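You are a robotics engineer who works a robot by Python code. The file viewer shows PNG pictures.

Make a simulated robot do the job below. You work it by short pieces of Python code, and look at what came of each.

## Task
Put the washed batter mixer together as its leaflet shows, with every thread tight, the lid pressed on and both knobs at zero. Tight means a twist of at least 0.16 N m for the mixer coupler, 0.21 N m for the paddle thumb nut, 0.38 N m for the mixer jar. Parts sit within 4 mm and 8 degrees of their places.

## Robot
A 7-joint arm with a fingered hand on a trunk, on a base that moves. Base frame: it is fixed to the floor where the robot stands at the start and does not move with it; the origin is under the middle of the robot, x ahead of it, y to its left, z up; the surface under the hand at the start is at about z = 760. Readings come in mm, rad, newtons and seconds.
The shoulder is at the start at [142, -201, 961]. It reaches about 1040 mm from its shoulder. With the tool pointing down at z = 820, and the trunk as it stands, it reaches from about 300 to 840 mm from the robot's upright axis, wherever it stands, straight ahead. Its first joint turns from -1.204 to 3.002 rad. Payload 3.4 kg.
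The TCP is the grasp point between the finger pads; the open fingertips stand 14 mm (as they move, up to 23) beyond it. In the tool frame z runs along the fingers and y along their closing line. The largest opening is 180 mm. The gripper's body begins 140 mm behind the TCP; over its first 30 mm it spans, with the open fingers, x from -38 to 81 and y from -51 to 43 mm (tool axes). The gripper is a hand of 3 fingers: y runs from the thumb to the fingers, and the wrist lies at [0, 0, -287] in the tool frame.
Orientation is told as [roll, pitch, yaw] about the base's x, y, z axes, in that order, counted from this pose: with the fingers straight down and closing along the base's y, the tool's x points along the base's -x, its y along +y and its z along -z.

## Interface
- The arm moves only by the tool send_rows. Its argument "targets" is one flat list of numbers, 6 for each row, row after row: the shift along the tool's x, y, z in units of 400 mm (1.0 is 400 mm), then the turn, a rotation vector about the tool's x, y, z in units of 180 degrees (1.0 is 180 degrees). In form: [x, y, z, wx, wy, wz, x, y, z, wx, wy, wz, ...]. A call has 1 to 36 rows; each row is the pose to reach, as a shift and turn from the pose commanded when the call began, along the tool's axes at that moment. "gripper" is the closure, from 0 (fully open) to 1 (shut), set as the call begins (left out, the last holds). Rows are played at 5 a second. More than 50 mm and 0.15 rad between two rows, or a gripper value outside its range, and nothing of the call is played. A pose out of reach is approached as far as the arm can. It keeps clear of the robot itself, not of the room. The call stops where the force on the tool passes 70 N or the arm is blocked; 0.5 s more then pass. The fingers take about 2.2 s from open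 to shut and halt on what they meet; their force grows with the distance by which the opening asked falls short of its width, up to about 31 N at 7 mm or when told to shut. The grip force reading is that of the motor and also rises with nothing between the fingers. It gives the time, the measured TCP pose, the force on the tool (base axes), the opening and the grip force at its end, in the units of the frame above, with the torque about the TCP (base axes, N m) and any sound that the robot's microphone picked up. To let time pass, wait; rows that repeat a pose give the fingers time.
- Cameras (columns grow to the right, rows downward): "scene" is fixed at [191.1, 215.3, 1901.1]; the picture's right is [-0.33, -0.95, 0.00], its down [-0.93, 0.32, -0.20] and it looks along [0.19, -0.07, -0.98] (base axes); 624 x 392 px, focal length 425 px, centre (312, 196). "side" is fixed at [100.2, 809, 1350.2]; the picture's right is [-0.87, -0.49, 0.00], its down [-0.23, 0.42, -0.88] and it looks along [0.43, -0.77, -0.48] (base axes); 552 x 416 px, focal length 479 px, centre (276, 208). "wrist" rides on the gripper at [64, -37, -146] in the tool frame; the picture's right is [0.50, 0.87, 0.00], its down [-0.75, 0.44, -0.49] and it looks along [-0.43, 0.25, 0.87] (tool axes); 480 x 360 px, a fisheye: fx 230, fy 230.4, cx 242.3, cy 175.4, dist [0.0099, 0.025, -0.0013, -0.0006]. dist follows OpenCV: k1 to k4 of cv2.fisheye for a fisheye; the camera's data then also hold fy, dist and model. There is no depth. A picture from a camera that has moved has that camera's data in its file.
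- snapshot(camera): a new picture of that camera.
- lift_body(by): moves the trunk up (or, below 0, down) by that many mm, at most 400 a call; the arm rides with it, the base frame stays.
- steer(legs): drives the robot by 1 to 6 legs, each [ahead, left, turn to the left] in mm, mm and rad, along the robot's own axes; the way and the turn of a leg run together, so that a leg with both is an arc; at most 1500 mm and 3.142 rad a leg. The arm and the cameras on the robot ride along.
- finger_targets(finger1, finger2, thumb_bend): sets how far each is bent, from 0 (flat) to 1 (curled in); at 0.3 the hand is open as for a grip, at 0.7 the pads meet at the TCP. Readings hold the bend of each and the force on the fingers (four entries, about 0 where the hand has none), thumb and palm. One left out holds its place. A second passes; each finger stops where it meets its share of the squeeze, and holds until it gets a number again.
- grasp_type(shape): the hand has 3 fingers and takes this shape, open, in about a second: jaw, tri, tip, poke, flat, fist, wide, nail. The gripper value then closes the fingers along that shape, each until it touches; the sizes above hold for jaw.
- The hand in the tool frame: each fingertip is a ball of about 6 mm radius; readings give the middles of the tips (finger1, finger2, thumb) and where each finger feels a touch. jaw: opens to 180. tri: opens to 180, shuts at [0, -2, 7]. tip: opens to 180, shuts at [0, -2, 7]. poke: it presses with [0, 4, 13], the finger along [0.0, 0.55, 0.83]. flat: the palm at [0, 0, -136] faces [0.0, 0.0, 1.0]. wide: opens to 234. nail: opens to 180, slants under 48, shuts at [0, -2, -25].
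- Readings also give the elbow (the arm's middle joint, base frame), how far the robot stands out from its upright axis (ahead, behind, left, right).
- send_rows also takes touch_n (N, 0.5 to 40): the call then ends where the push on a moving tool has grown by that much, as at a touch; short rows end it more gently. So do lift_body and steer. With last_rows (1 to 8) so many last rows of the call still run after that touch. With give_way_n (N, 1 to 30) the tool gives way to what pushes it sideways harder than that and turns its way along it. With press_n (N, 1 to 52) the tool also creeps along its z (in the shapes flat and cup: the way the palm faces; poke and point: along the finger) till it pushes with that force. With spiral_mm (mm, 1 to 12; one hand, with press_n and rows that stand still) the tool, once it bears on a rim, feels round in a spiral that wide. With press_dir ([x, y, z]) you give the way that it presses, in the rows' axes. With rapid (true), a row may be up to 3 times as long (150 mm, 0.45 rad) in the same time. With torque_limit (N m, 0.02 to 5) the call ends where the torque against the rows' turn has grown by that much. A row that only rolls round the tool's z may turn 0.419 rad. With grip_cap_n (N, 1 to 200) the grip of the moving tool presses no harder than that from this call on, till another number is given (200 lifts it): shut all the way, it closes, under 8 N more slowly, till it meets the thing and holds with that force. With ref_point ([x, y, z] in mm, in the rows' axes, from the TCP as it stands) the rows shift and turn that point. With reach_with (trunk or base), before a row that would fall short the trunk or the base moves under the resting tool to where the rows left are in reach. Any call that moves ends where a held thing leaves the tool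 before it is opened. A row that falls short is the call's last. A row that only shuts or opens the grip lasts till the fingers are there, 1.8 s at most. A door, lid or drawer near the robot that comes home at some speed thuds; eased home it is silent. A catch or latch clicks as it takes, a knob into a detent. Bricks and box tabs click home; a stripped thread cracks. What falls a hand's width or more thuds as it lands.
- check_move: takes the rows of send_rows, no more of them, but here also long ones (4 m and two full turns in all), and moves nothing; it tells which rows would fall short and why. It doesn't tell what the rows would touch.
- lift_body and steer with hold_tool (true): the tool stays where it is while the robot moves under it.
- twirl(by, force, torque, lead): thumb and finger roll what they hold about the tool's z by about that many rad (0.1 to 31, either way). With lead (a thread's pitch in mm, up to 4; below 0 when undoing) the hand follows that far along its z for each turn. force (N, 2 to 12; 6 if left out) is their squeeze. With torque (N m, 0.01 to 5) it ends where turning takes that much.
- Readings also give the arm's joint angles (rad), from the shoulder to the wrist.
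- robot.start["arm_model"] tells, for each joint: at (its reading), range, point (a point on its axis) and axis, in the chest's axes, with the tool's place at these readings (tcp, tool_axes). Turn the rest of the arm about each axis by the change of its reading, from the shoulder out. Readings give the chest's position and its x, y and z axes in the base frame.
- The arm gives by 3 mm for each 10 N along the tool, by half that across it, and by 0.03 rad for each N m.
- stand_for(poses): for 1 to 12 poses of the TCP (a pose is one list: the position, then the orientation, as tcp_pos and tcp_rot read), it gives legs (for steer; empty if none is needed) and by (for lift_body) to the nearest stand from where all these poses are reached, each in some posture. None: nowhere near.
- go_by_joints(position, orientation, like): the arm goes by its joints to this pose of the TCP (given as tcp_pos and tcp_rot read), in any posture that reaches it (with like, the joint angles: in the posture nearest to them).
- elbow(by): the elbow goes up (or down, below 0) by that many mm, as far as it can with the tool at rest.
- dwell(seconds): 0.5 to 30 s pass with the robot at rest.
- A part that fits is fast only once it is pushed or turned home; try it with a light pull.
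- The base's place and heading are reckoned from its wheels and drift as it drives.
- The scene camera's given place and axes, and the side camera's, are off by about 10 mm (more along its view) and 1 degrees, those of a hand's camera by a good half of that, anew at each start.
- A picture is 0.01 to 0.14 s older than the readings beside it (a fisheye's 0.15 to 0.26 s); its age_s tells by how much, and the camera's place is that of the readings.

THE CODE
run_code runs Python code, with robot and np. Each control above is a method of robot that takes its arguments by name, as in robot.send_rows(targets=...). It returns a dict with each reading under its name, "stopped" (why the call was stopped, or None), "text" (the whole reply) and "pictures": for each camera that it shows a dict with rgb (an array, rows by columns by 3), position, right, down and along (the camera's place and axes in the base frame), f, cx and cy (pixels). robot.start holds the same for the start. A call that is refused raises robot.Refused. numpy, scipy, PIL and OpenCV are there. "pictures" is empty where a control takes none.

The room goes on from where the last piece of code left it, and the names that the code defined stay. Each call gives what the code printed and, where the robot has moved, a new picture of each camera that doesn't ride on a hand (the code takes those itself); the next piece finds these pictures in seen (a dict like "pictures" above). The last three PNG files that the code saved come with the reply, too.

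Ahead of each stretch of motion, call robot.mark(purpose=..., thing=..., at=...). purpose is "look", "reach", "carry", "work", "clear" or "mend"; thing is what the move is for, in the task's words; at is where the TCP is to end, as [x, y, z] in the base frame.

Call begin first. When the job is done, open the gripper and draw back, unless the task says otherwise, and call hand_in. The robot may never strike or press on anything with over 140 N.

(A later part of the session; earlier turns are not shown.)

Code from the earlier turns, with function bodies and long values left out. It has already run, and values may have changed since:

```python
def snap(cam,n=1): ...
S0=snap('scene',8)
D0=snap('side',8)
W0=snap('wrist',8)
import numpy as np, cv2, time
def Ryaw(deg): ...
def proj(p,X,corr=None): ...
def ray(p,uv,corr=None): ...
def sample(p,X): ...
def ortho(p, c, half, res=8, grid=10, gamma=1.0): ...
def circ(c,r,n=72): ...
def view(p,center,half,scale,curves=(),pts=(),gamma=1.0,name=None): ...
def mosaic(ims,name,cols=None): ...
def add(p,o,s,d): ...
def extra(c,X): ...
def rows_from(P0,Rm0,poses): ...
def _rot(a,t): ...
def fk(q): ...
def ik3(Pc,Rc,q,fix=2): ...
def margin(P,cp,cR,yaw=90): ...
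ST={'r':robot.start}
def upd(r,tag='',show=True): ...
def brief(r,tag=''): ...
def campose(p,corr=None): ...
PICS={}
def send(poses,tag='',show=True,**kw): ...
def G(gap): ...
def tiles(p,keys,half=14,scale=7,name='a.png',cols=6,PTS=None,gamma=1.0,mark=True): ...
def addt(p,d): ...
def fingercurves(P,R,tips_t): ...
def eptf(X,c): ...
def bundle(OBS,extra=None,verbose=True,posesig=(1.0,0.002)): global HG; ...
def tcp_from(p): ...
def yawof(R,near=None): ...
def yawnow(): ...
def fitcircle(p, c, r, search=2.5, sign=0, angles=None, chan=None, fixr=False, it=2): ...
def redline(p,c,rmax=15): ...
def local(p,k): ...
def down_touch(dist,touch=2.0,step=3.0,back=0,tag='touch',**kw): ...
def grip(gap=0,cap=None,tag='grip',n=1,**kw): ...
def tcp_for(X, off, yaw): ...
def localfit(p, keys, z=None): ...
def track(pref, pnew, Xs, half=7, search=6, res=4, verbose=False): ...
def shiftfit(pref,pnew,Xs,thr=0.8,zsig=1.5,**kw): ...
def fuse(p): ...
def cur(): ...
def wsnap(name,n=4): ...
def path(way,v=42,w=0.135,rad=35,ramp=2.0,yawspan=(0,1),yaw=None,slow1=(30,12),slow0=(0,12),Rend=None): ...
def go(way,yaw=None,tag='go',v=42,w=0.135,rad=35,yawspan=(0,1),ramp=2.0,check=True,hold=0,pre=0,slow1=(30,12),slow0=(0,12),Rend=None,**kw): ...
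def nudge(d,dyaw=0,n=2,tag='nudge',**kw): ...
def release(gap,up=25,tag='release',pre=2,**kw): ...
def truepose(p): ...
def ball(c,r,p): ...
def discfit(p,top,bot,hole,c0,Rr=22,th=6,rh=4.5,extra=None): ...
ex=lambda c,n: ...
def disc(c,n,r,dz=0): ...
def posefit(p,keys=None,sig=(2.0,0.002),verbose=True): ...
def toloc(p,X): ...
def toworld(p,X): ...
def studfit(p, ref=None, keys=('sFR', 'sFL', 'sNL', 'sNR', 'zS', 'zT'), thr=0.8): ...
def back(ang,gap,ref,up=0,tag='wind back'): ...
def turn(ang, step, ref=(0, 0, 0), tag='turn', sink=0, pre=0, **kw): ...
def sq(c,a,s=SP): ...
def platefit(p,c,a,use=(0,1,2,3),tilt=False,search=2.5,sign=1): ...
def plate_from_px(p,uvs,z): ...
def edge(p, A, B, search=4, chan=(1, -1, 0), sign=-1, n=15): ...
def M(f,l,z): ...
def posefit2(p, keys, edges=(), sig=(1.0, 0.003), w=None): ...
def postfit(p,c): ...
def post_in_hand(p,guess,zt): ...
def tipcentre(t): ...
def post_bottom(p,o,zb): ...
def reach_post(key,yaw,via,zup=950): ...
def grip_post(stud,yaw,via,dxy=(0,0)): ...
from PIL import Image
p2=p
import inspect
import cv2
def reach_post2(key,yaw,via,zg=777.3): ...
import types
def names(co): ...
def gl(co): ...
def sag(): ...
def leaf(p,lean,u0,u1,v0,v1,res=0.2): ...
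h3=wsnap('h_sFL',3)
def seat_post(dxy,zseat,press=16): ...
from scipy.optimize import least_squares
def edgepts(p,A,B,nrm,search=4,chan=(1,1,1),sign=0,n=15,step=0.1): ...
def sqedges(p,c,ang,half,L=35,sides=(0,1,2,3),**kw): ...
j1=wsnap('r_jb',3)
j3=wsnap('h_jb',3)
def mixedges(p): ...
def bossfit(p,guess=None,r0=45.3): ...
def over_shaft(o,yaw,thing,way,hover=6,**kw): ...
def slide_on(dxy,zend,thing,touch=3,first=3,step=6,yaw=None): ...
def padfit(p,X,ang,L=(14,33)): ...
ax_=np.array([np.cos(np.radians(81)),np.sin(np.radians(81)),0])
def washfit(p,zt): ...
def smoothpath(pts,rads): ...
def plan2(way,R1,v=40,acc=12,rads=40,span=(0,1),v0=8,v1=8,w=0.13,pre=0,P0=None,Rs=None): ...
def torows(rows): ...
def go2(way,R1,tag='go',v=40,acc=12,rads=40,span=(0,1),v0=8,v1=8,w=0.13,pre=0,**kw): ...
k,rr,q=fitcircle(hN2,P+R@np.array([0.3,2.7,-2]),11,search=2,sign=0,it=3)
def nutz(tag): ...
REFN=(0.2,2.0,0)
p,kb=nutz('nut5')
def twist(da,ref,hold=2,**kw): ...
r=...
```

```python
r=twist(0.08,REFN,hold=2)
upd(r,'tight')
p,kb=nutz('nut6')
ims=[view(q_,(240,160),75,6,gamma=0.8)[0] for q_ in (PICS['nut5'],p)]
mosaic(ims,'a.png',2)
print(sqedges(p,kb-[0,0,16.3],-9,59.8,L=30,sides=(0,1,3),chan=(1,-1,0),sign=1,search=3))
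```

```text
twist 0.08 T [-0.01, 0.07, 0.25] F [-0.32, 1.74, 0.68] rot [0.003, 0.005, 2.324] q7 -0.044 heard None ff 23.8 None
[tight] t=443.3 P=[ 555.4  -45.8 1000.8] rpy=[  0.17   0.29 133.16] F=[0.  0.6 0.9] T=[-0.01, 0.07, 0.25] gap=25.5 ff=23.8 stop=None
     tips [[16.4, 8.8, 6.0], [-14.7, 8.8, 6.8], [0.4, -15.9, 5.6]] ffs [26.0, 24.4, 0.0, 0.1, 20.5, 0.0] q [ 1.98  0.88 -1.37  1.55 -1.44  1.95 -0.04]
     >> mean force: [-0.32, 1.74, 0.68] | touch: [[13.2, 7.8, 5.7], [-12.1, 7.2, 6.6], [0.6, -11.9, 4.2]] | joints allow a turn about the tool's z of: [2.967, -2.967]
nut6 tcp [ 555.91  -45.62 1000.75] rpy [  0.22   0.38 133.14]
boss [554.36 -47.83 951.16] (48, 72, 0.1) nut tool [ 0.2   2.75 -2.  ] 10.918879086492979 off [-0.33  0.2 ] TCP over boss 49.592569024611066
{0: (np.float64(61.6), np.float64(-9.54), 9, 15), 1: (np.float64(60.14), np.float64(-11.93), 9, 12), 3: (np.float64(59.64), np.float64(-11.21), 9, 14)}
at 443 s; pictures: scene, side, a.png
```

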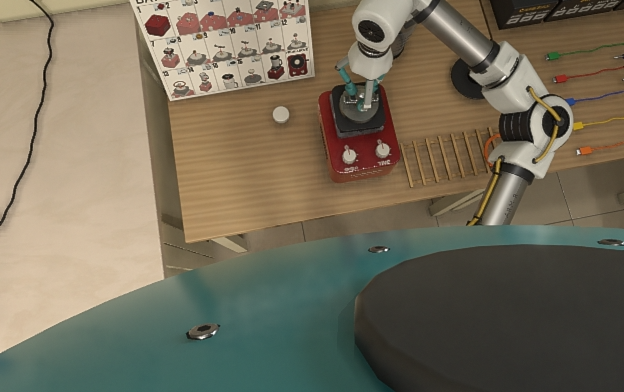

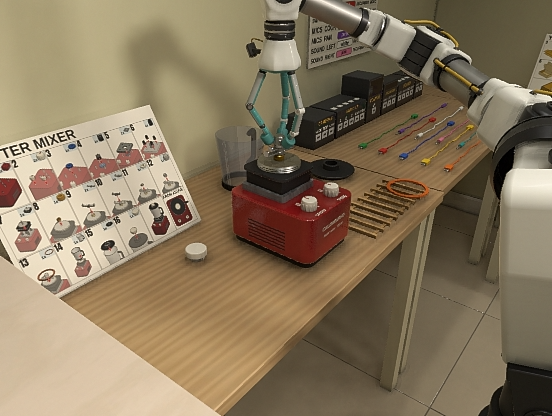

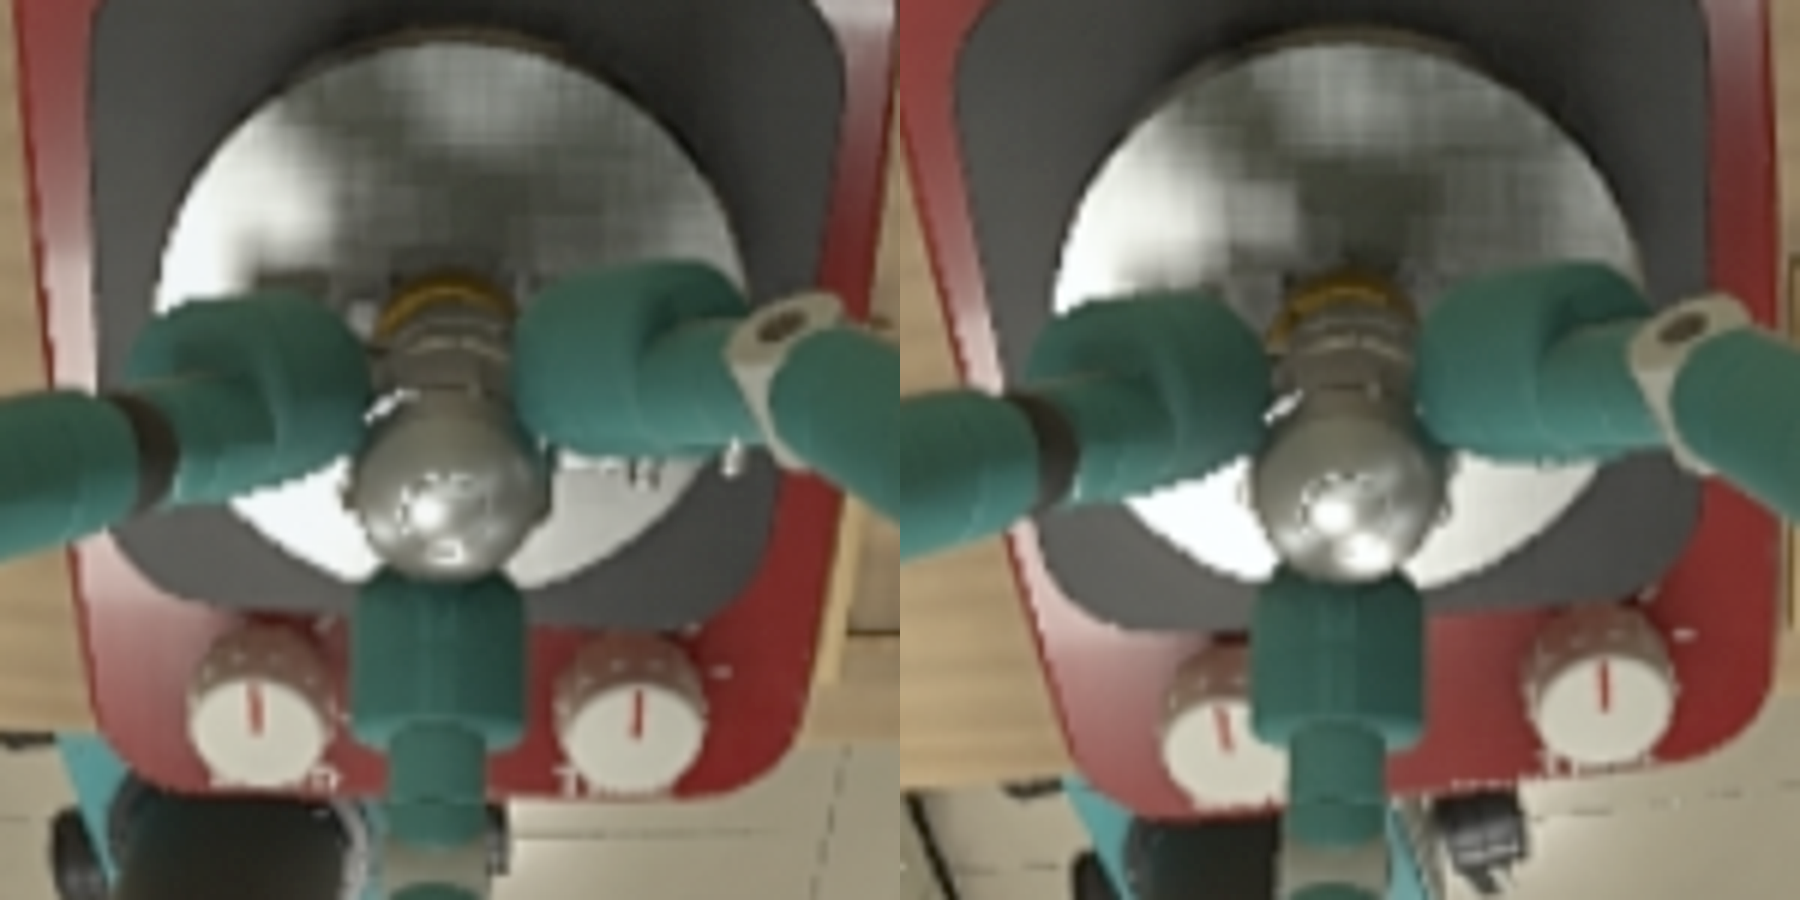

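```python
r=robot.send_rows(targets=[0.]*6+[0,0,0,0,0,0.05/np.pi]+[0,0,0,0,0,0.11/np.pi]*2,ref_point=list(REFN),gripper=1.0,grip_cap_n=200); upd(r,'tight')
print(r.get('heard'))
```

```text
[tight] t=444.4 P=[ 555.7  -45.9 1000.8] rpy=[  0.17   0.57 126.85] F=[-0.9  1.6 -0.6] T=[0.0, 0.06, 0.28] gap=25.6 ff=31.3 stop=None
     tips [[15.5, 8.4, 5.5], [-15.5, 8.1, 5.8], [-0.7, -15.0, 5.6]] ffs [31.8, 30.4, 0.1, 0.0, 26.0, 0.0] q [ 2.06  0.88 -1.46  1.55 -1.4   1.91  0.06]
     >> touch: [[12.5, 8.5, 5.9], [-11.8, 7.8, 7.2], [0.2, -11.1, 4.6]] | joints allow a turn about the tool's z of: [2.967, -2.967]
None
at 444 s; pictures: scene, side
```

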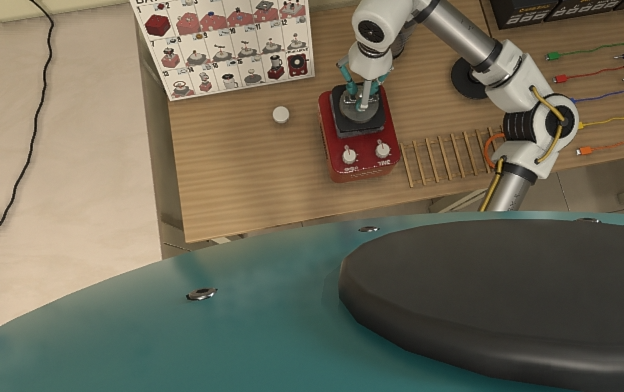

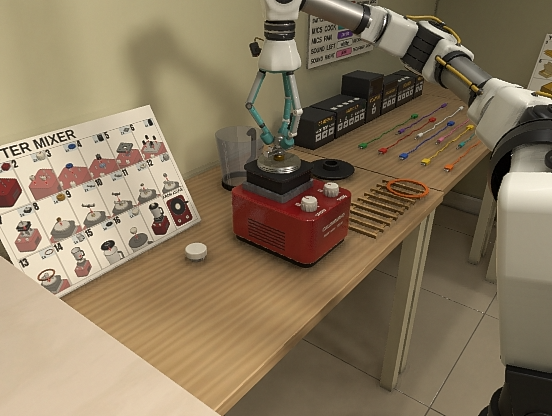

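```python
X=np.array([380,-400,775.])
lst=[]
for n_,p in list(PICS.items())+[('W0',W0)]:
    c=np.ravel(proj(p,X)); d=np.linalg.norm(p['position']-X)
    if 30<c[0]<450 and 20<c[1]<340 and np.hypot(c[0]-242,c[1]-175)<245: lst.append((round(d),n_,c.round()))
lst.sort(key=lambda x:x[0]); print(lst[:14])
ims=[]
for d,n_,c in lst[:6]:
    p=PICS[n_] if n_!='W0' else W0
    ims.append(np.asarray(ortho(p,X,100,res=3,grid=10,gamma=0.8)))
    print(n_,p['position'])
mosaic(ims,'a.png',3)
s_=snap('scene',6); d_=snap('side',6)
mosaic([np.asarray(ortho(p,X,100,res=3,grid=10,gamma=0.8)) for p in (S0,s_,d_)],'b.png',3)
```

```text
[(247, 'W39', array([446., 127.])), (247, 'W40', array([445., 127.])), (262, 'W41', array([430., 120.])), (264, 'W38', array([430., 117.])), (362, 'r_jb', array([355., 269.])), (363, 'g_jb', array([355., 272.])), (483, 'W37', array([443., 101.])), (506, 'W29', array([ 45., 185.])), (506, 'W31', array([ 43., 184.])), (507, 'after_p2b', array([329., 267.])), (508, 'W35', array([ 48., 192.])), (508, 'after_p2', array([329., 267.])), (509, 'after_p2c', array([329., 267.])), (510, 'snapped', array([331., 269.]))]
W39 [ 478.83 -234.51  928.87]
W40 [ 478.98 -234.56  930.01]
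W41 [ 479.12 -235.75  953.04]
W38 [ 477.99 -232.68  954.84]
r_jb [ 664.28 -274.19  960.01]
g_jb [ 666.46 -272.83  957.43]
at 444 s; pictures: a.png, b.png
```

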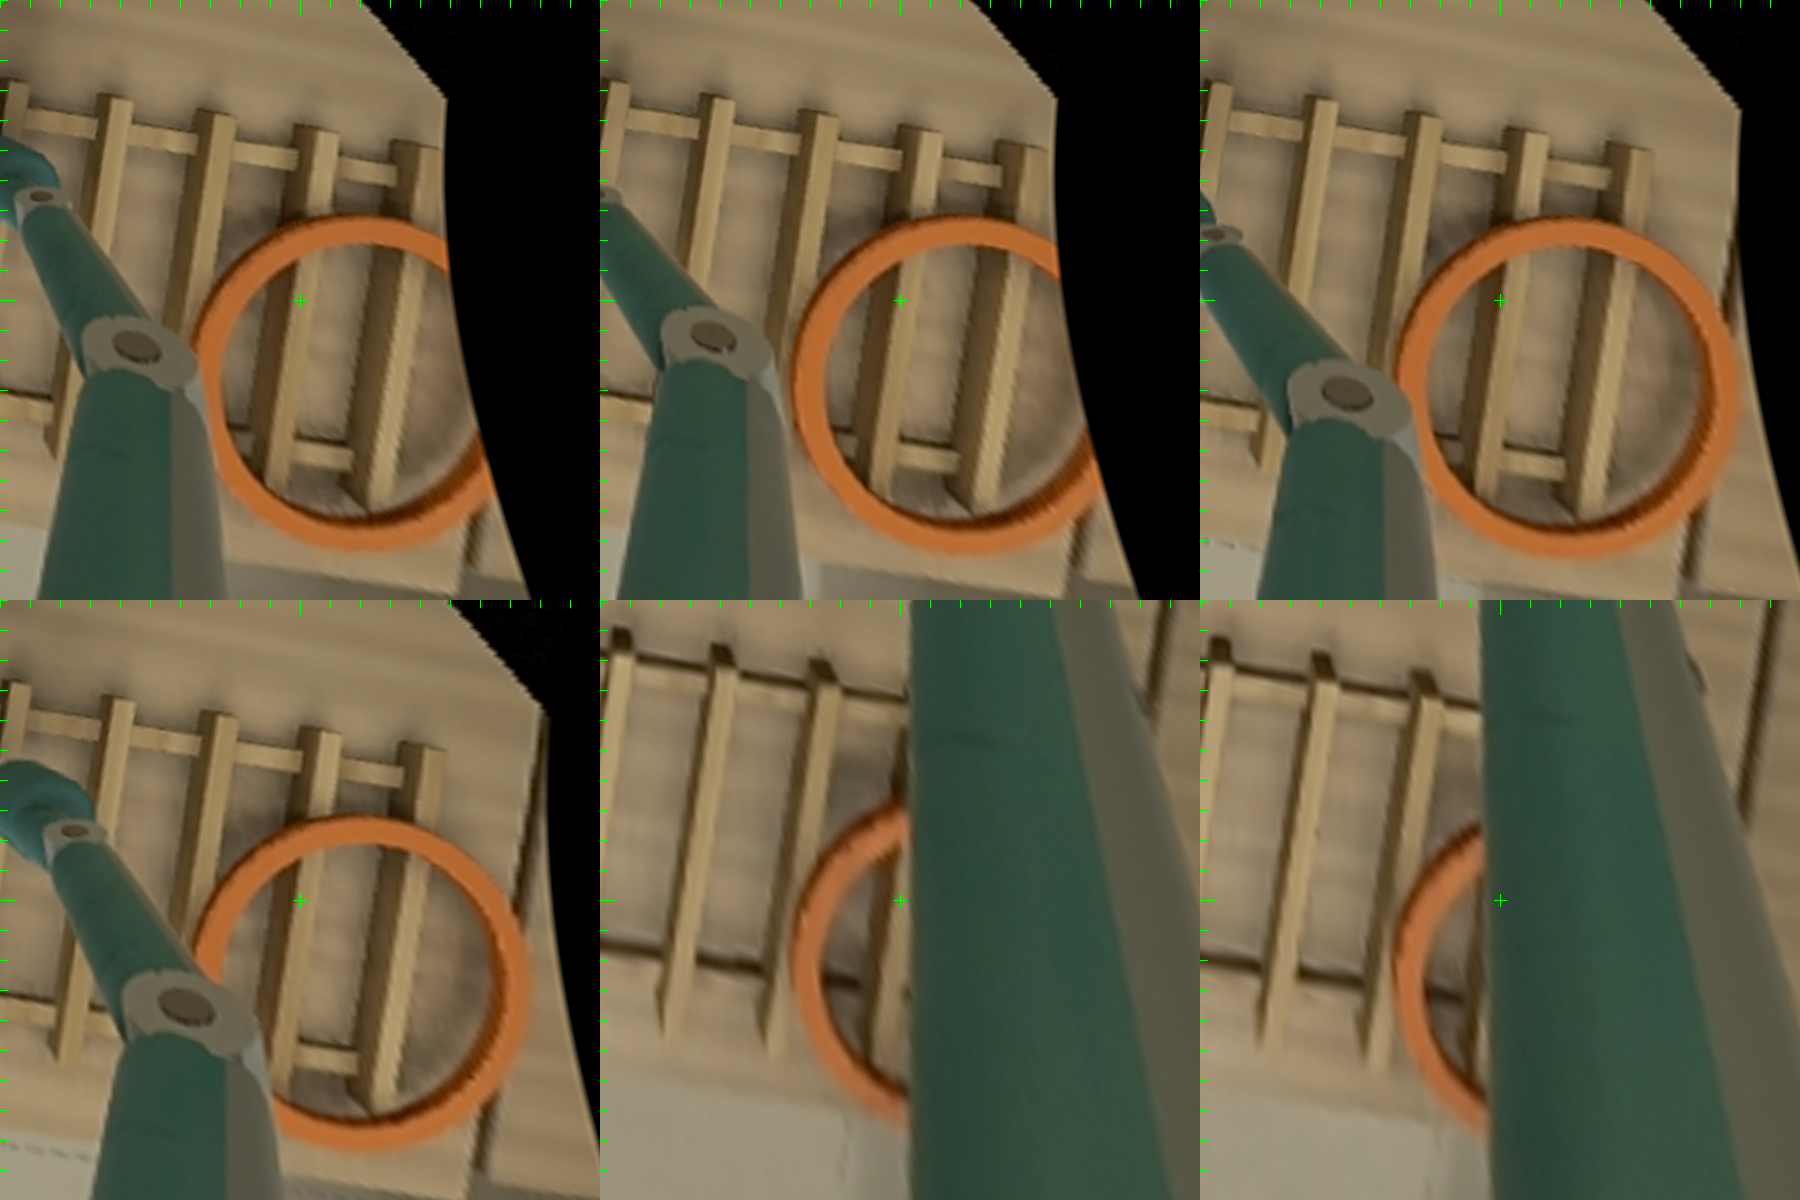

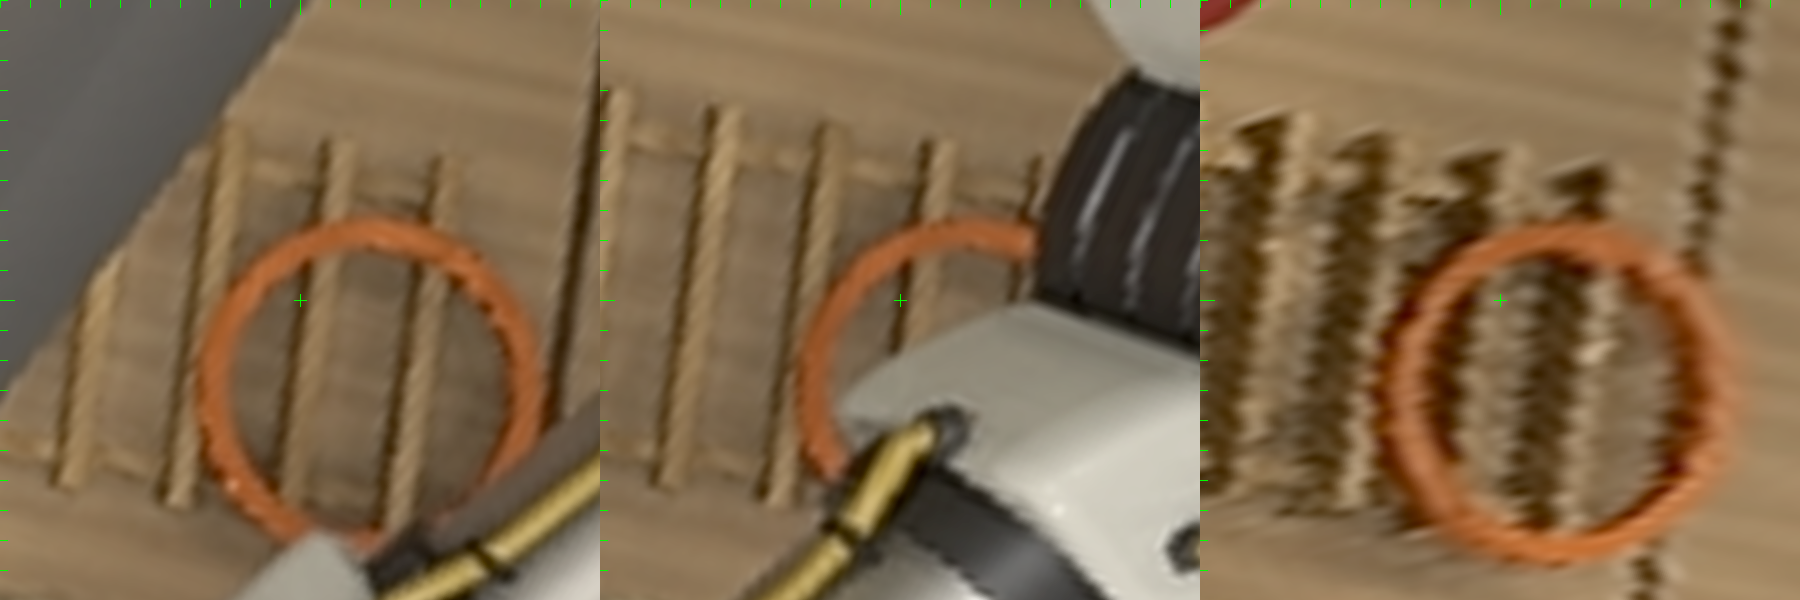

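```python
from skimage import measure as _m
```

```text
Traceback (most recent call last):
  File "code179", line 1, in <module>
    from skimage import measure as _m
ModuleNotFoundError: No module named 'skimage'
at 444 s; pictures: none, as the robot has not moved
```

```python
def orange_pts(p,X,half=75,up=4,thr=0.67):
    cs=np.asarray(proj(p,circ(X,half))); x0,y0=np.maximum(cs.min(0).astype(int),0); x1,y1=cs.max(0).astype(int)+1
    im=p['rgb'][y0:y1,x0:x1].astype(np.float32)
    im=cv2.resize(im,None,fx=up,fy=up,interpolation=cv2.INTER_CUBIC)
    ratio=(im[...,1]+2)/(im[...,0]+2); m=((ratio<thr)&(im[...,0]>35)&(im[...,2]<0.5*im[...,0])).astype(np.uint8)
    m=cv2.morphologyEx(m,cv2.MORPH_OPEN,np.ones((3,3),np.uint8))
    cn,_=cv2.findContours(m,cv2.RETR_LIST,cv2.CHAIN_APPROX_NONE)
    pts=np.vstack([c[:,0,:] for c in cn if len(c)>60]).astype(float)
    ok=(pts[:,0]>2)&(pts[:,1]>2)&(pts[:,0]<m.shape[1]-3)&(pts[:,1]<m.shape[0]-3)
    pts=pts[ok]; pts=pts[::max(1,len(pts)//250)]
    return (pts+0.5)/up-0.5+[x0,y0],m
def rays(p,uv):
    out=[]
    for q_ in uv:
        d=ray(p,q_)
        if isinstance(d,tuple): d=d[1]
        out.append(np.ravel(d))
    return np.array(out)
def ringres(w,data):
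    c=w[:3]; n_=np.array([w[3],w[4],1.]); n_/=np.linalg.norm(n_); Ro,Ri,t=w[5:8]; res=[]
    for O,D,wt in data:
        rr=[]
        for cc in (c,c-t*n_):
            s=((cc-O)@n_)/(D@n_); Xs=O+s[:,None]*D; rr.append(np.linalg.norm(Xs-cc,axis=1))
        ro=np.minimum(*rr)-Ro; ri=np.maximum(*rr)-Ri
        res.append(np.where(np.abs(ro)<np.abs(ri),ro,ri)*wt)
    return np.concatenate(res)
GX=np.array([352,-422,773.]); data=[]; ms=[]
for p,wt in ((PICS['W38'],1),(PICS['W41'],1),(PICS['W39'],1),(j1,0.8),(S0,0.5),(D0,0.4),(j3,0.4),(h3,0.5),(p2,0.5)):
    try: uv,m=orange_pts(p,GX)
    except Exception as e: print('skip',e); continue
    O=np.array(p['position'],float)-(p['D'][:3] if 'D' in p else 0)
    data.append((O,rays(p,uv),wt)); ms.append(cv2.resize(np.dstack([m*255]*3),(300,300)))
f=least_squares(ringres,[352,-422,773,0,0,56,47,5],args=(data,),loss='cauchy',f_scale=0.5)
print(f.x,np.degrees(f.x[3:5]),np.median(np.abs(f.fun)))
GR=f.x.copy()
mosaic(ms,'a.png',5)
```

```text
skip need at least one array to concatenate
[ 353.71 -415.68  775.84    0.02    0.01   55.22   45.71    5.36] [0.87 0.85] 1.9603806494822713
at 444 s; pictures: a.png
```

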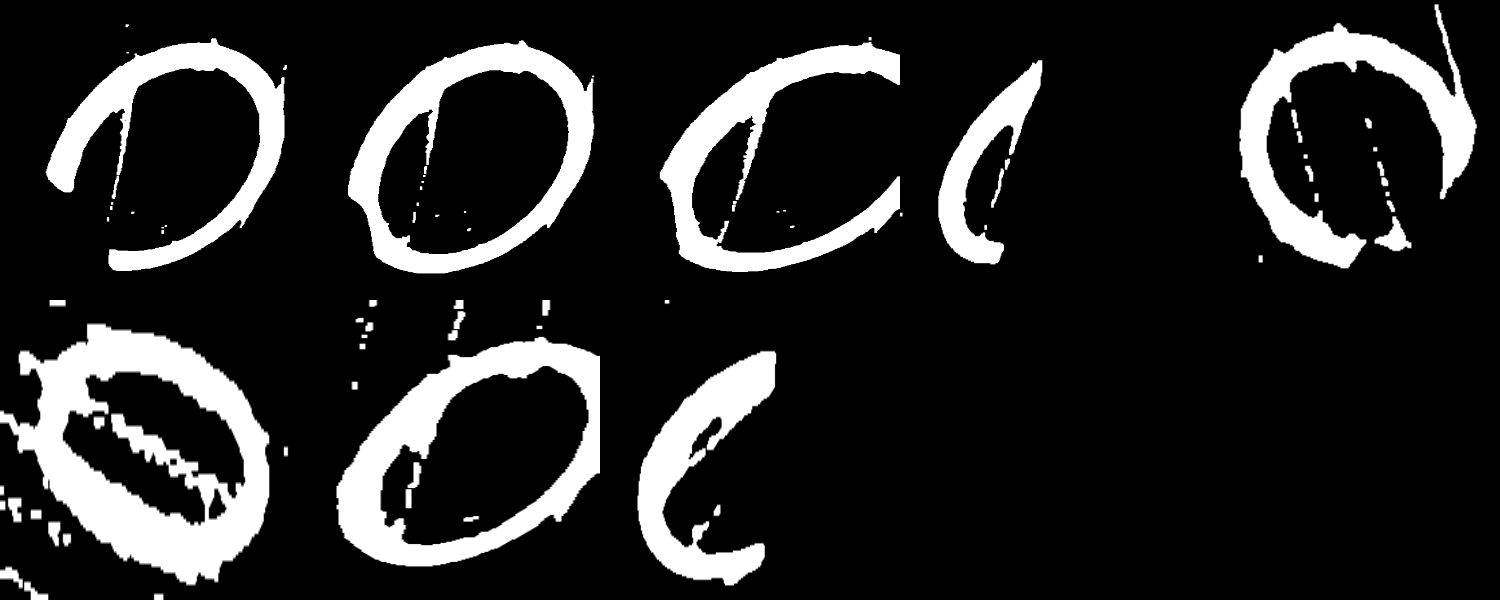

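```python
P,R=cur()
robot.mark(purpose='clear',thing='thumb nut',at=[float(P[0]-8),float(P[1]-15),1035.])
r=go2([(P[0],P[1],1025),(P[0]-8,P[1]-15,1038)],Ryaw(126),'clear',rads=10,pre=2,v0=5,v1=14,gripper=G(38))
print(r.get('heard'))
nd=wsnap('nut_done',3)
robot.mark(purpose='reach',thing='orange gasket',at=[353.,-419.,779.])
r=go2([(400,-340,1000),(353,-419,880),(353,-419,812)],Ryaw(121),'to gasket',rads=(120,35),v0=12,gripper=G(138)); ST['yaw']=121
k1=wsnap('r_gasket',4)
Image.fromarray(k1['rgb']).resize((1200,900),Image.BICUBIC).save('a.png')
kb,q=bossfit(nd); print(kb,q)
im=view(nd,np.ravel(proj(nd,kb+[0,0,20])),60,7,gamma=0.8,name='b.png',curves=[circ(kb,45.3),np.array([kb+[0,0,28]+s*ax_ for s in np.arange(-38,38,1.)])])
```

```text
[clear] t=446.9 P=[ 547.5  -60.7 1039.1] rpy=[ -0.11  -0.4  125.19] F=[-0.5 -0.5  0.4] T=[0.0, -0.02, 0.01] gap=37.2 ff=0.1 stop=None
     tips [[22.5, 12.9, 8.2], [-22.7, 13.3, 6.5], [0.3, -25.8, 8.3]] ffs [0.1, 0.1, 0.1, 0.0, 0.0, 0.0] q [ 2.11  0.9  -1.43  1.51 -1.37  1.98  0.06]
     >> joints allow a turn about the tool's z of: [2.967, -2.967]
None
nut_done tcp [ 547.06  -60.69 1038.71] rpy [  0.09  -0.31 125.24]
CHECK: would fall short: row 9, 10, 11, 12, 13, 14 (row 9: joint 1, 6 at its end (1 is at the shoulder); short by 17.0 mm and 0.0 rad; another posture of the arm reaches the last pose; with reach_with the robot looks for a place from which the rows are in reach)
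fingertips at the last pose, as now bent (base frame): [[355.0, -444.0, 802.0], [332.0, -407.0, 803.0], [377.0, -406.0, 802.0]]
Traceback (most recent call last):
  File "code181", line 7, in <module>
    r=go2([(400,-340,1000),(353,-419,880),(353,-419,812)],Ryaw(121),'to gasket',rads=(120,35),v0=12,gripper=G(138)); ST['yaw']=121
  File "code161", line 5, in go2
    if not tx.startswith('every row is in reach') and 'reach_with' not in kw: print('CHECK:',tx); raise RuntimeError('reach')
                                                                                                  ^^^^^^^^^^^^^^^^^^^^^^^^^^^
RuntimeError: reach
at 447 s; pictures: scene, side
```

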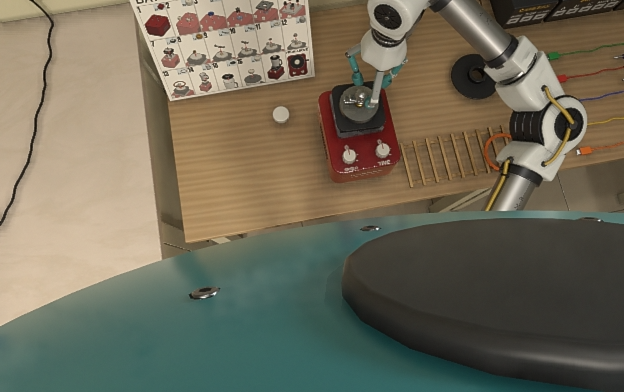

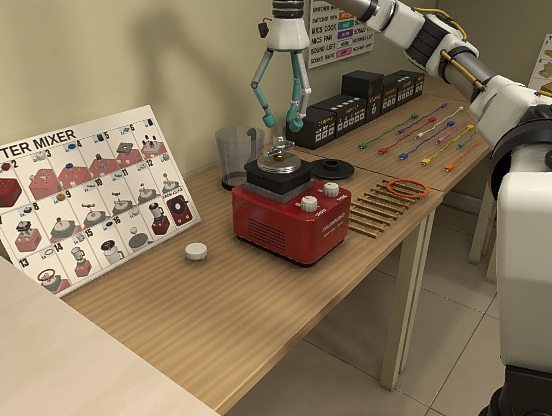

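```python
kb,q=bossfit(nd); print(kb,q)
im=view(nd,np.ravel(proj(nd,kb+[0,0,20])),60,7,gamma=0.8,name='b.png',curves=[circ(kb,45.3),np.array([kb+[0,0,28]+s*ax_ for s in np.arange(-38,38,1.)])])
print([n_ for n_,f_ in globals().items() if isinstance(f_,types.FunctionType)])
print(robot.start['arm_model'])
print(ST['r']['text'])
def rpy_of(yaw): return [0.,0.,float(np.radians((yaw+180)%360-180))]
for name,poses in dict(gasket=[[353,-419,779]+rpy_of(121)],gj=[[353,-419,779]+rpy_of(121),[554,-46,1040]+rpy_of(121)],jar=[[760,-250,900]+rpy_of(121),[554,-46,1160]+rpy_of(121),[586,-437,790]+rpy_of(121)]).items():
    print(name,robot.stand_for(poses=poses)['text'])
```

```text
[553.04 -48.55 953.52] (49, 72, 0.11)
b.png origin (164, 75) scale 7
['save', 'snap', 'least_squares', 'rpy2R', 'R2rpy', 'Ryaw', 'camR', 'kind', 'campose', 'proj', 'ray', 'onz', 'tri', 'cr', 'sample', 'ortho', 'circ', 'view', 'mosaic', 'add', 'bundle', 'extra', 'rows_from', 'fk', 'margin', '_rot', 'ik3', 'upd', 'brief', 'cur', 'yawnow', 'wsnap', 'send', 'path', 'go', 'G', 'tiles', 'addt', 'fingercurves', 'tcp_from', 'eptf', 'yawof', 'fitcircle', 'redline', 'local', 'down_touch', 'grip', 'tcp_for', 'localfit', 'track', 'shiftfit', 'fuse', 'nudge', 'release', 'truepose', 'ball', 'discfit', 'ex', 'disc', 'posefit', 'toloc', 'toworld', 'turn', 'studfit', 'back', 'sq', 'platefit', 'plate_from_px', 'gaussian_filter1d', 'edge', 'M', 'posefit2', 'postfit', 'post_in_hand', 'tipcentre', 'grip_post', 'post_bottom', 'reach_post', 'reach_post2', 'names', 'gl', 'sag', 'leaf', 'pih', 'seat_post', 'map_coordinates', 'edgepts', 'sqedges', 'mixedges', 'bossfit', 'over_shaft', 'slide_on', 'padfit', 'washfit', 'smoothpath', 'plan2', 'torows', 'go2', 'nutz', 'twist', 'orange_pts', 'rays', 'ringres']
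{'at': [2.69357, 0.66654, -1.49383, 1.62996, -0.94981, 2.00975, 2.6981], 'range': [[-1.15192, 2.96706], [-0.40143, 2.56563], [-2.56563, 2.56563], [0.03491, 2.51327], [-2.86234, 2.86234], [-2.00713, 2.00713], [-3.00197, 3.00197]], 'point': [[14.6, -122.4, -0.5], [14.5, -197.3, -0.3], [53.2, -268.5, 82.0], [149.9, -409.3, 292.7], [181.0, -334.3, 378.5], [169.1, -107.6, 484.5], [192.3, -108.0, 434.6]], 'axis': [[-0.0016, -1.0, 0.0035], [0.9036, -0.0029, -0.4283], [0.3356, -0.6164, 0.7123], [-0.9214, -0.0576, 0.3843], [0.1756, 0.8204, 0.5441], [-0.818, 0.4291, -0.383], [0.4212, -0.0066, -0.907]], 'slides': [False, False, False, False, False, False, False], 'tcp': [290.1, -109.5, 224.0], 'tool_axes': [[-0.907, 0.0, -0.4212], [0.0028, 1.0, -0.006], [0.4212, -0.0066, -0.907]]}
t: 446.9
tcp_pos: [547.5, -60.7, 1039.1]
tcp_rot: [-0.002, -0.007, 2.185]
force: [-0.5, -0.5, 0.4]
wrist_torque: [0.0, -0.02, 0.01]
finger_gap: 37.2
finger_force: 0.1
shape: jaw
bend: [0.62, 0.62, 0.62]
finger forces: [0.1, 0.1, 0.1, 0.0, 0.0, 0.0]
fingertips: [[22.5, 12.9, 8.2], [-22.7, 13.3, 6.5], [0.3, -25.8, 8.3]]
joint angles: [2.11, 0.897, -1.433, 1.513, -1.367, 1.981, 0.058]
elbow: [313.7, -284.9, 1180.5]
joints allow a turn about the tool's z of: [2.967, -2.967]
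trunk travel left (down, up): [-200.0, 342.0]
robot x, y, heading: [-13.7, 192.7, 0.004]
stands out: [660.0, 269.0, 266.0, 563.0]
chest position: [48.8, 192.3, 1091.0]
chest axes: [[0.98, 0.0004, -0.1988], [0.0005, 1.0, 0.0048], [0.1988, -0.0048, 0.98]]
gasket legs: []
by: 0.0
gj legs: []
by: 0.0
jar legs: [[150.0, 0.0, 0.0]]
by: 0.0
at 447 s; pictures: scene, side, b.png
```

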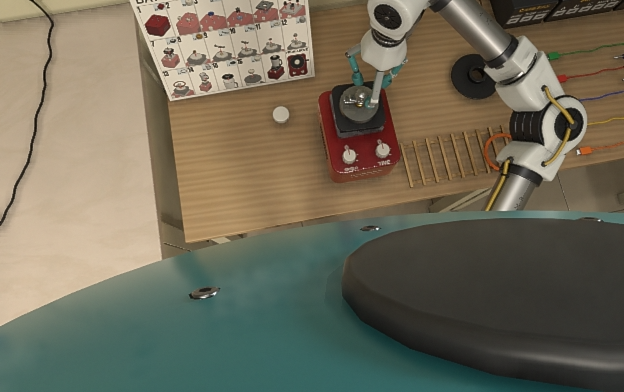

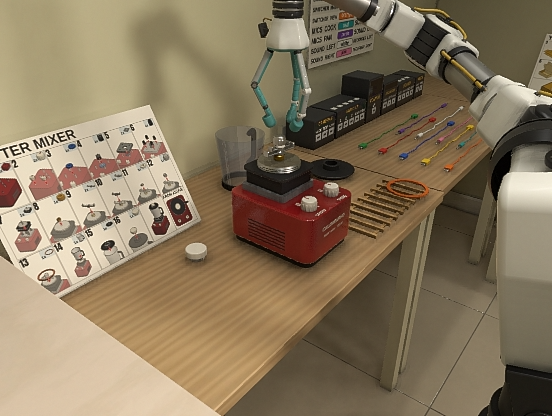

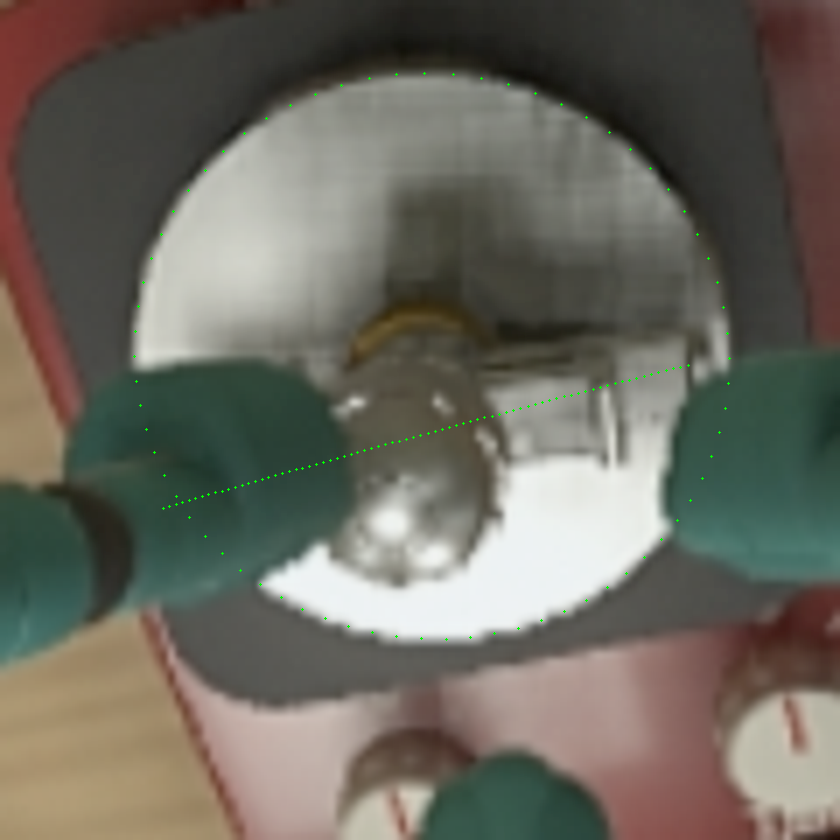

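```python
ims=[np.asarray(ortho(nd,kb+[0,0,z],hf,res=rs,grid=10,gamma=0.8)) for z,hf,rs in ((28,45,10),(-16.3,90,5))]
mosaic(ims,'a.png',2)
def bladeang(p,c,ang,L,sn,st):
    a=np.radians(ang); t_=np.array([np.cos(a),np.sin(a),0]); n_=np.array([-t_[1],t_[0],0])
    e=edgepts(p,c+sn*5.6*n_+st*L[0]*t_,c+sn*5.6*n_+st*L[1]*t_,n_,search=4,n=10)
    return [(round((x[0]-c)@t_,1),round((x[0]-c)@n_,2)) for x in e]
print(bladeang(nd,kb+[0,0,28],75,(15,22),1,-1)); print(bladeang(nd,kb+[0,0,28],75,(15,22),-1,-1))
print(sqedges(nd,kb-[0,0,16.3],-11,59.8,L=30,chan=(1,-1,0),sign=1,search=3))
print(sqedges(nd,np.array([kb[0],kb[1],kb[2]-67]),-9,86,L=30,sides=(1,3),chan=(1,-1,0),sign=-1,search=6))
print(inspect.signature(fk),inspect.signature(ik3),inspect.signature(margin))
```

```text
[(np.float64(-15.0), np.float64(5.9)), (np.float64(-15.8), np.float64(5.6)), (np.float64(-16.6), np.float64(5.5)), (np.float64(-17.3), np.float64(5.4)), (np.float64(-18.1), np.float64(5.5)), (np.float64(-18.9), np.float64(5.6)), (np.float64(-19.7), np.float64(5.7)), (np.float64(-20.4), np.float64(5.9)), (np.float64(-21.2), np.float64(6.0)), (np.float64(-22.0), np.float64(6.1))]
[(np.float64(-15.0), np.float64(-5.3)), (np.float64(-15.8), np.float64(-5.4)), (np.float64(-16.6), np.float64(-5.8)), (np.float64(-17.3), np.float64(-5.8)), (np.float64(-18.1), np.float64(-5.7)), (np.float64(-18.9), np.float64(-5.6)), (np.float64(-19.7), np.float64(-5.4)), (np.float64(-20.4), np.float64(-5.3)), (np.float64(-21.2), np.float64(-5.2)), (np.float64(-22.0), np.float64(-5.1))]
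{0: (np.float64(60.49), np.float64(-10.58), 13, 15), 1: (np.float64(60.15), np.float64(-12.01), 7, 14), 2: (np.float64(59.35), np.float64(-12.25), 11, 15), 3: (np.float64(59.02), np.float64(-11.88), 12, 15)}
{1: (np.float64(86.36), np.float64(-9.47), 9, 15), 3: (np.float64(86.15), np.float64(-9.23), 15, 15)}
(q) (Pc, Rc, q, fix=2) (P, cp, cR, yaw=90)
at 447 s; pictures: a.png
```

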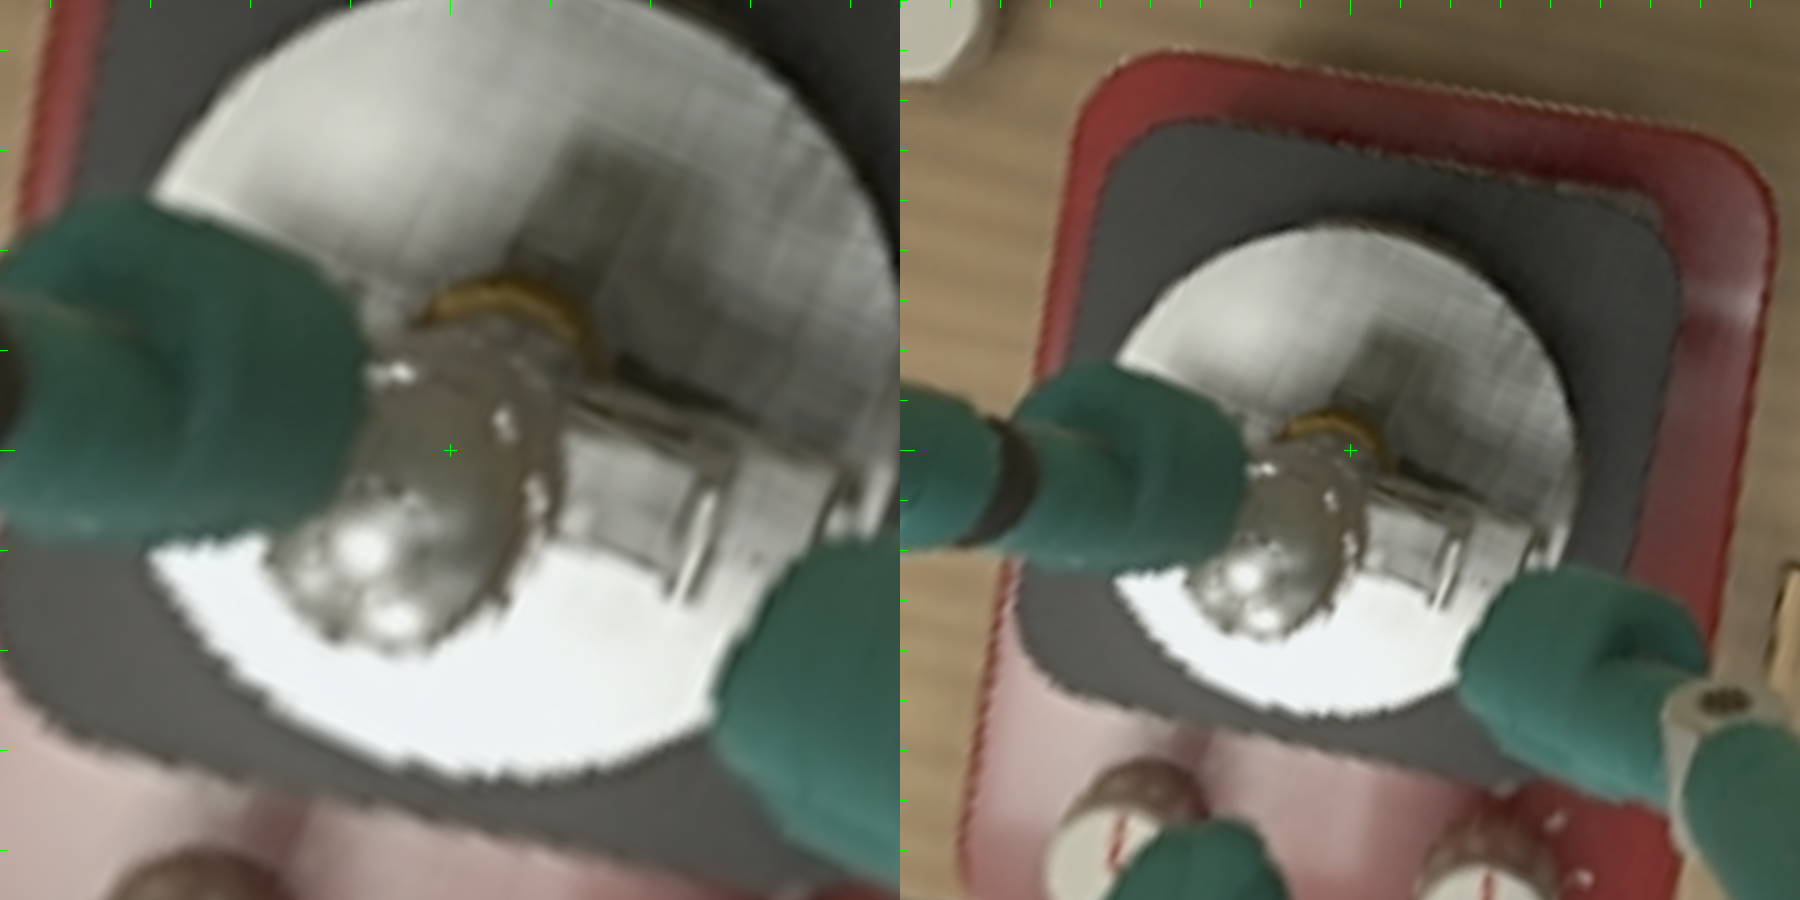

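```python
print(robot.start['chest position'],robot.start['chest axes'],robot.start.get('stands out'),robot.start.get('trunk travel left (down, up)'))
def chk(seq,dx=0,dy=0,dz=0):
    rows=[(np.array(p,float)-[dx,dy,dz],Ryaw(y)) for p,y in seq]
    return robot.check_move(targets=torows(rows))['text'].split('\n')[0][:230]
H=(554,-46)
seqG=[((547,-60,1039),125),((400,-340,1000),121),((353,-419,880),121),((353,-419,779),121),((353,-419,900),121),((430,-280,1030),121),((554,-46,1030),121),((554,-46,945),121)]
seqJ=[((547,-60,1039),125),((554,-46,1030),121),((760,-250,1010),121),((760,-250,880),121),((760,-250,1100),121),((554,-46,1160),121),((554,-46,1075),121)]
seqL=[((547,-60,1039),125),((554,-46,1140),121),((586,-300,1130),121),((586,-437,900),121),((586,-437,785),121),((586,-400,1050),121),((554,-46,1150),121),((554,-46,1110),121)]
seqC=[((547,-60,1039),125),((554,-46,1150),121),((660,125,1140),121),((660,125,780),121),((660,125,1140),121),((554,-46,1150),121)]
for dx,dy,dz in ((0,0,100),(0,-100,0),(0,-100,120),(14,-193,0),(14,-193,120),(14,-193,200),(40,-120,150)):
    print((dx,dy,dz))
    for n_,s in (('G',seqG),('J',seqJ),('L',seqL),('C',seqC)): print('   ',n_,chk(s,dx,dy,dz))
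```

```text
[128.9, -3.8, 967.1] [[0.9089, 0.0016, -0.417], [0.0, 1.0, 0.0038], [0.417, -0.0035, 0.9089]] [605.0, 256.0, 239.0, 493.0] [-75.0, 467.0]
(0, 0, 100)
    G every row is in reach
    J would fall short: row 5 (row 5: joint 3, 4 at its end (1 is at the shoulder); short by 89.0 mm and 0.0 rad; another posture of the arm reaches the last pose; with reach_with the robot looks for a place from which the rows are in r
    L every row is in reach
    C every row is in reach
(0, -100, 0)
    G every row is in reach
    J would fall short: row 5 (row 5: joint 4 at its end (1 is at the shoulder); short by 77.0 mm and 0.0 rad; another posture of the arm reaches the last pose; with reach_with the robot looks for a place from which the rows are in reac
    L every row is in reach
    C every row is in reach
(0, -100, 120)
    G every row is in reach
    J every row is in reach
    L every row is in reach
    C every row is in reach
(14, -193, 0)
    G every row is in reach
    J every row is in reach
    L every row is in reach
    C every row is in reach
(14, -193, 120)
    G every row is in reach
    J every row is in reach
    L every row is in reach
    C every row is in reach
(14, -193, 200)
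    G every row is in reach
    J every row is in reach
    L every row is in reach
    C every row is in reach
(40, -120, 150)
    G every row is in reach
    J every row is in reach
    L every row is in reach
    C every row is in reach
at 447 s; pictures: scene, side
```

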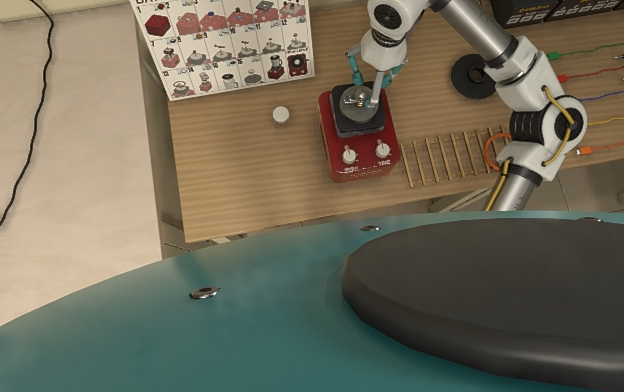

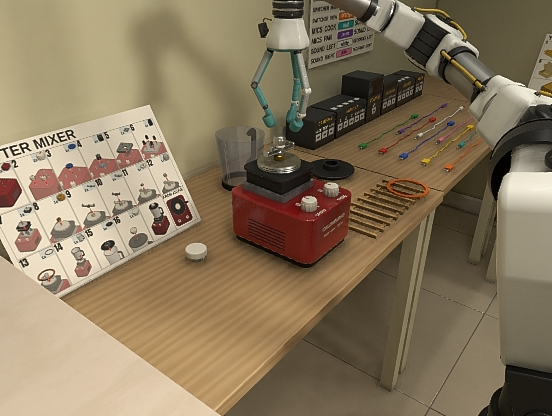

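```python
for dx,dy,dz in ((14,-185,0),(35,-185,0),(-35,-185,120),(-15,-185,120),(-25,-185,220)):
    print((dx,dy,dz))
    for n_,s in (('G',seqG),('J',seqJ),('L',seqL),('C',seqC)): print('   ',n_,chk(s,dx,dy,dz))
print(robot.check_move(targets=torows(plan2([(353+-14,-419+185,900),(353-14,-419+185,812)],Ryaw(121),rads=80)))['text'])
```

```text
(14, -185, 0)
    G every row is in reach
    J every row is in reach
    L every row is in reach
    C every row is in reach
(35, -185, 0)
    G every row is in reach
    J every row is in reach
    L every row is in reach
    C every row is in reach
(-35, -185, 120)
    G every row is in reach
    J would fall short: row 5 (row 5: joint 4 at its end (1 is at the shoulder); short by 33.0 mm and 0.0 rad; another posture of the arm reaches the last pose; with reach_with the robot looks for a place from which the rows are in reac
    L every row is in reach
    C every row is in reach
(-15, -185, 120)
    G every row is in reach
    J every row is in reach
    L every row is in reach
    C every row is in reach
(-25, -185, 220)
    G every row is in reach
    J every row is in reach
    L every row is in reach
    C every row is in reach
every row is in reach
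fingertips at the last pose, as now bent (base frame): [[341.0, -259.0, 802.0], [318.0, -222.0, 803.0], [363.0, -221.0, 802.0]]
at 447 s; pictures: scene, side
```

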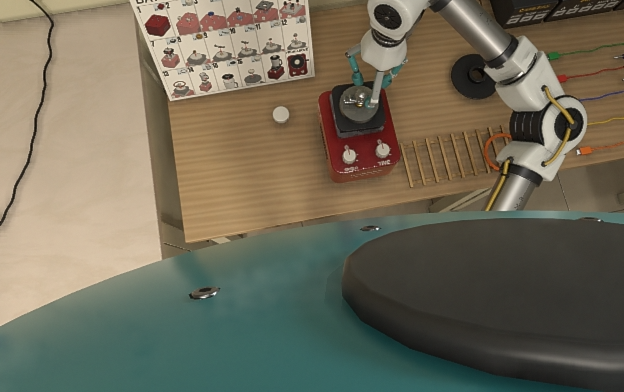

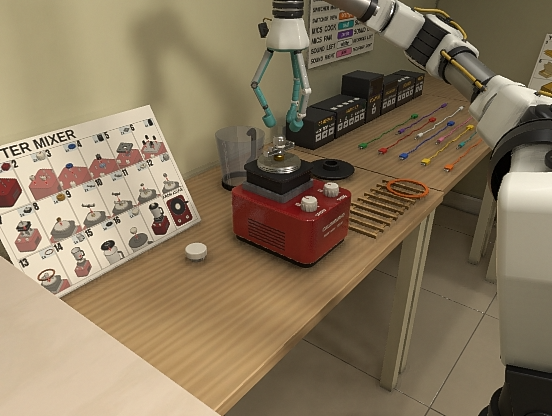

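```python
robot.mark(purpose='reach',thing='orange gasket',at=[353.,-419.,779.])
r=robot.steer(legs=[[14,-185,0]]); upd(r,'steer'); print(r['robot x, y, heading'])
st1=wsnap('after_steer',3)
r=go2([(353,-419,900),(353,-419,815)],Ryaw(121),'to gasket',rads=70,gripper=G(138)); ST['yaw']=121
k1=wsnap('r_gasket',4)
Image.fromarray(k1['rgb']).resize((1200,900),Image.BICUBIC).save('a.png')
Image.fromarray(st1['rgb']).resize((1200,900),Image.BICUBIC).save('b.png')
```

```text
[steer] t=449.1 P=[ 562.  -246.4 1039.4] rpy=[ -0.11  -0.4  125.19] F=[-0.4 -0.2 -0.6] T=[0.04, -0.05, 0.0] gap=36.8 ff=0.0 stop=None
     tips [[22.5, 12.9, 8.2], [-22.7, 13.3, 6.5], [0.3, -25.8, 8.3]] ffs [0.0, 0.0, 0.0, 0.0, 0.0, 0.1] q [ 2.11  0.9  -1.43  1.51 -1.37  1.98  0.06]
[-0.9, 10.2, -0.001]
after_steer tcp [ 561.87 -246.28 1038.78] rpy [ -0.13  -0.28 125.33]
[to gasket] t=452.1 P=[ 351.4 -417.9  815.7] rpy=[  0.     0.17 121.18] F=[ 0.6  0.5 -0.6] T=[0.01, -0.01, 0.0] gap=139.4 ff=0.1 stop=None
     tips [[64.8, 36.9, 7.9], [-65.2, 37.4, 7.9], [0.3, -75.0, 7.9]] ffs [0.0, 0.1, 0.1, 0.0, 0.0, 0.0] q [ 1.93  1.78 -1.63  2.15 -1.55  1.67 -0.17]
     >> joints allow a turn about the tool's z of: [3.142, -2.793]
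r_gasket tcp [ 351.72 -417.55  815.41] rpy [ -0.05   0.12 121.21]
at 452 s; pictures: scene, side, a.png, b.png
```

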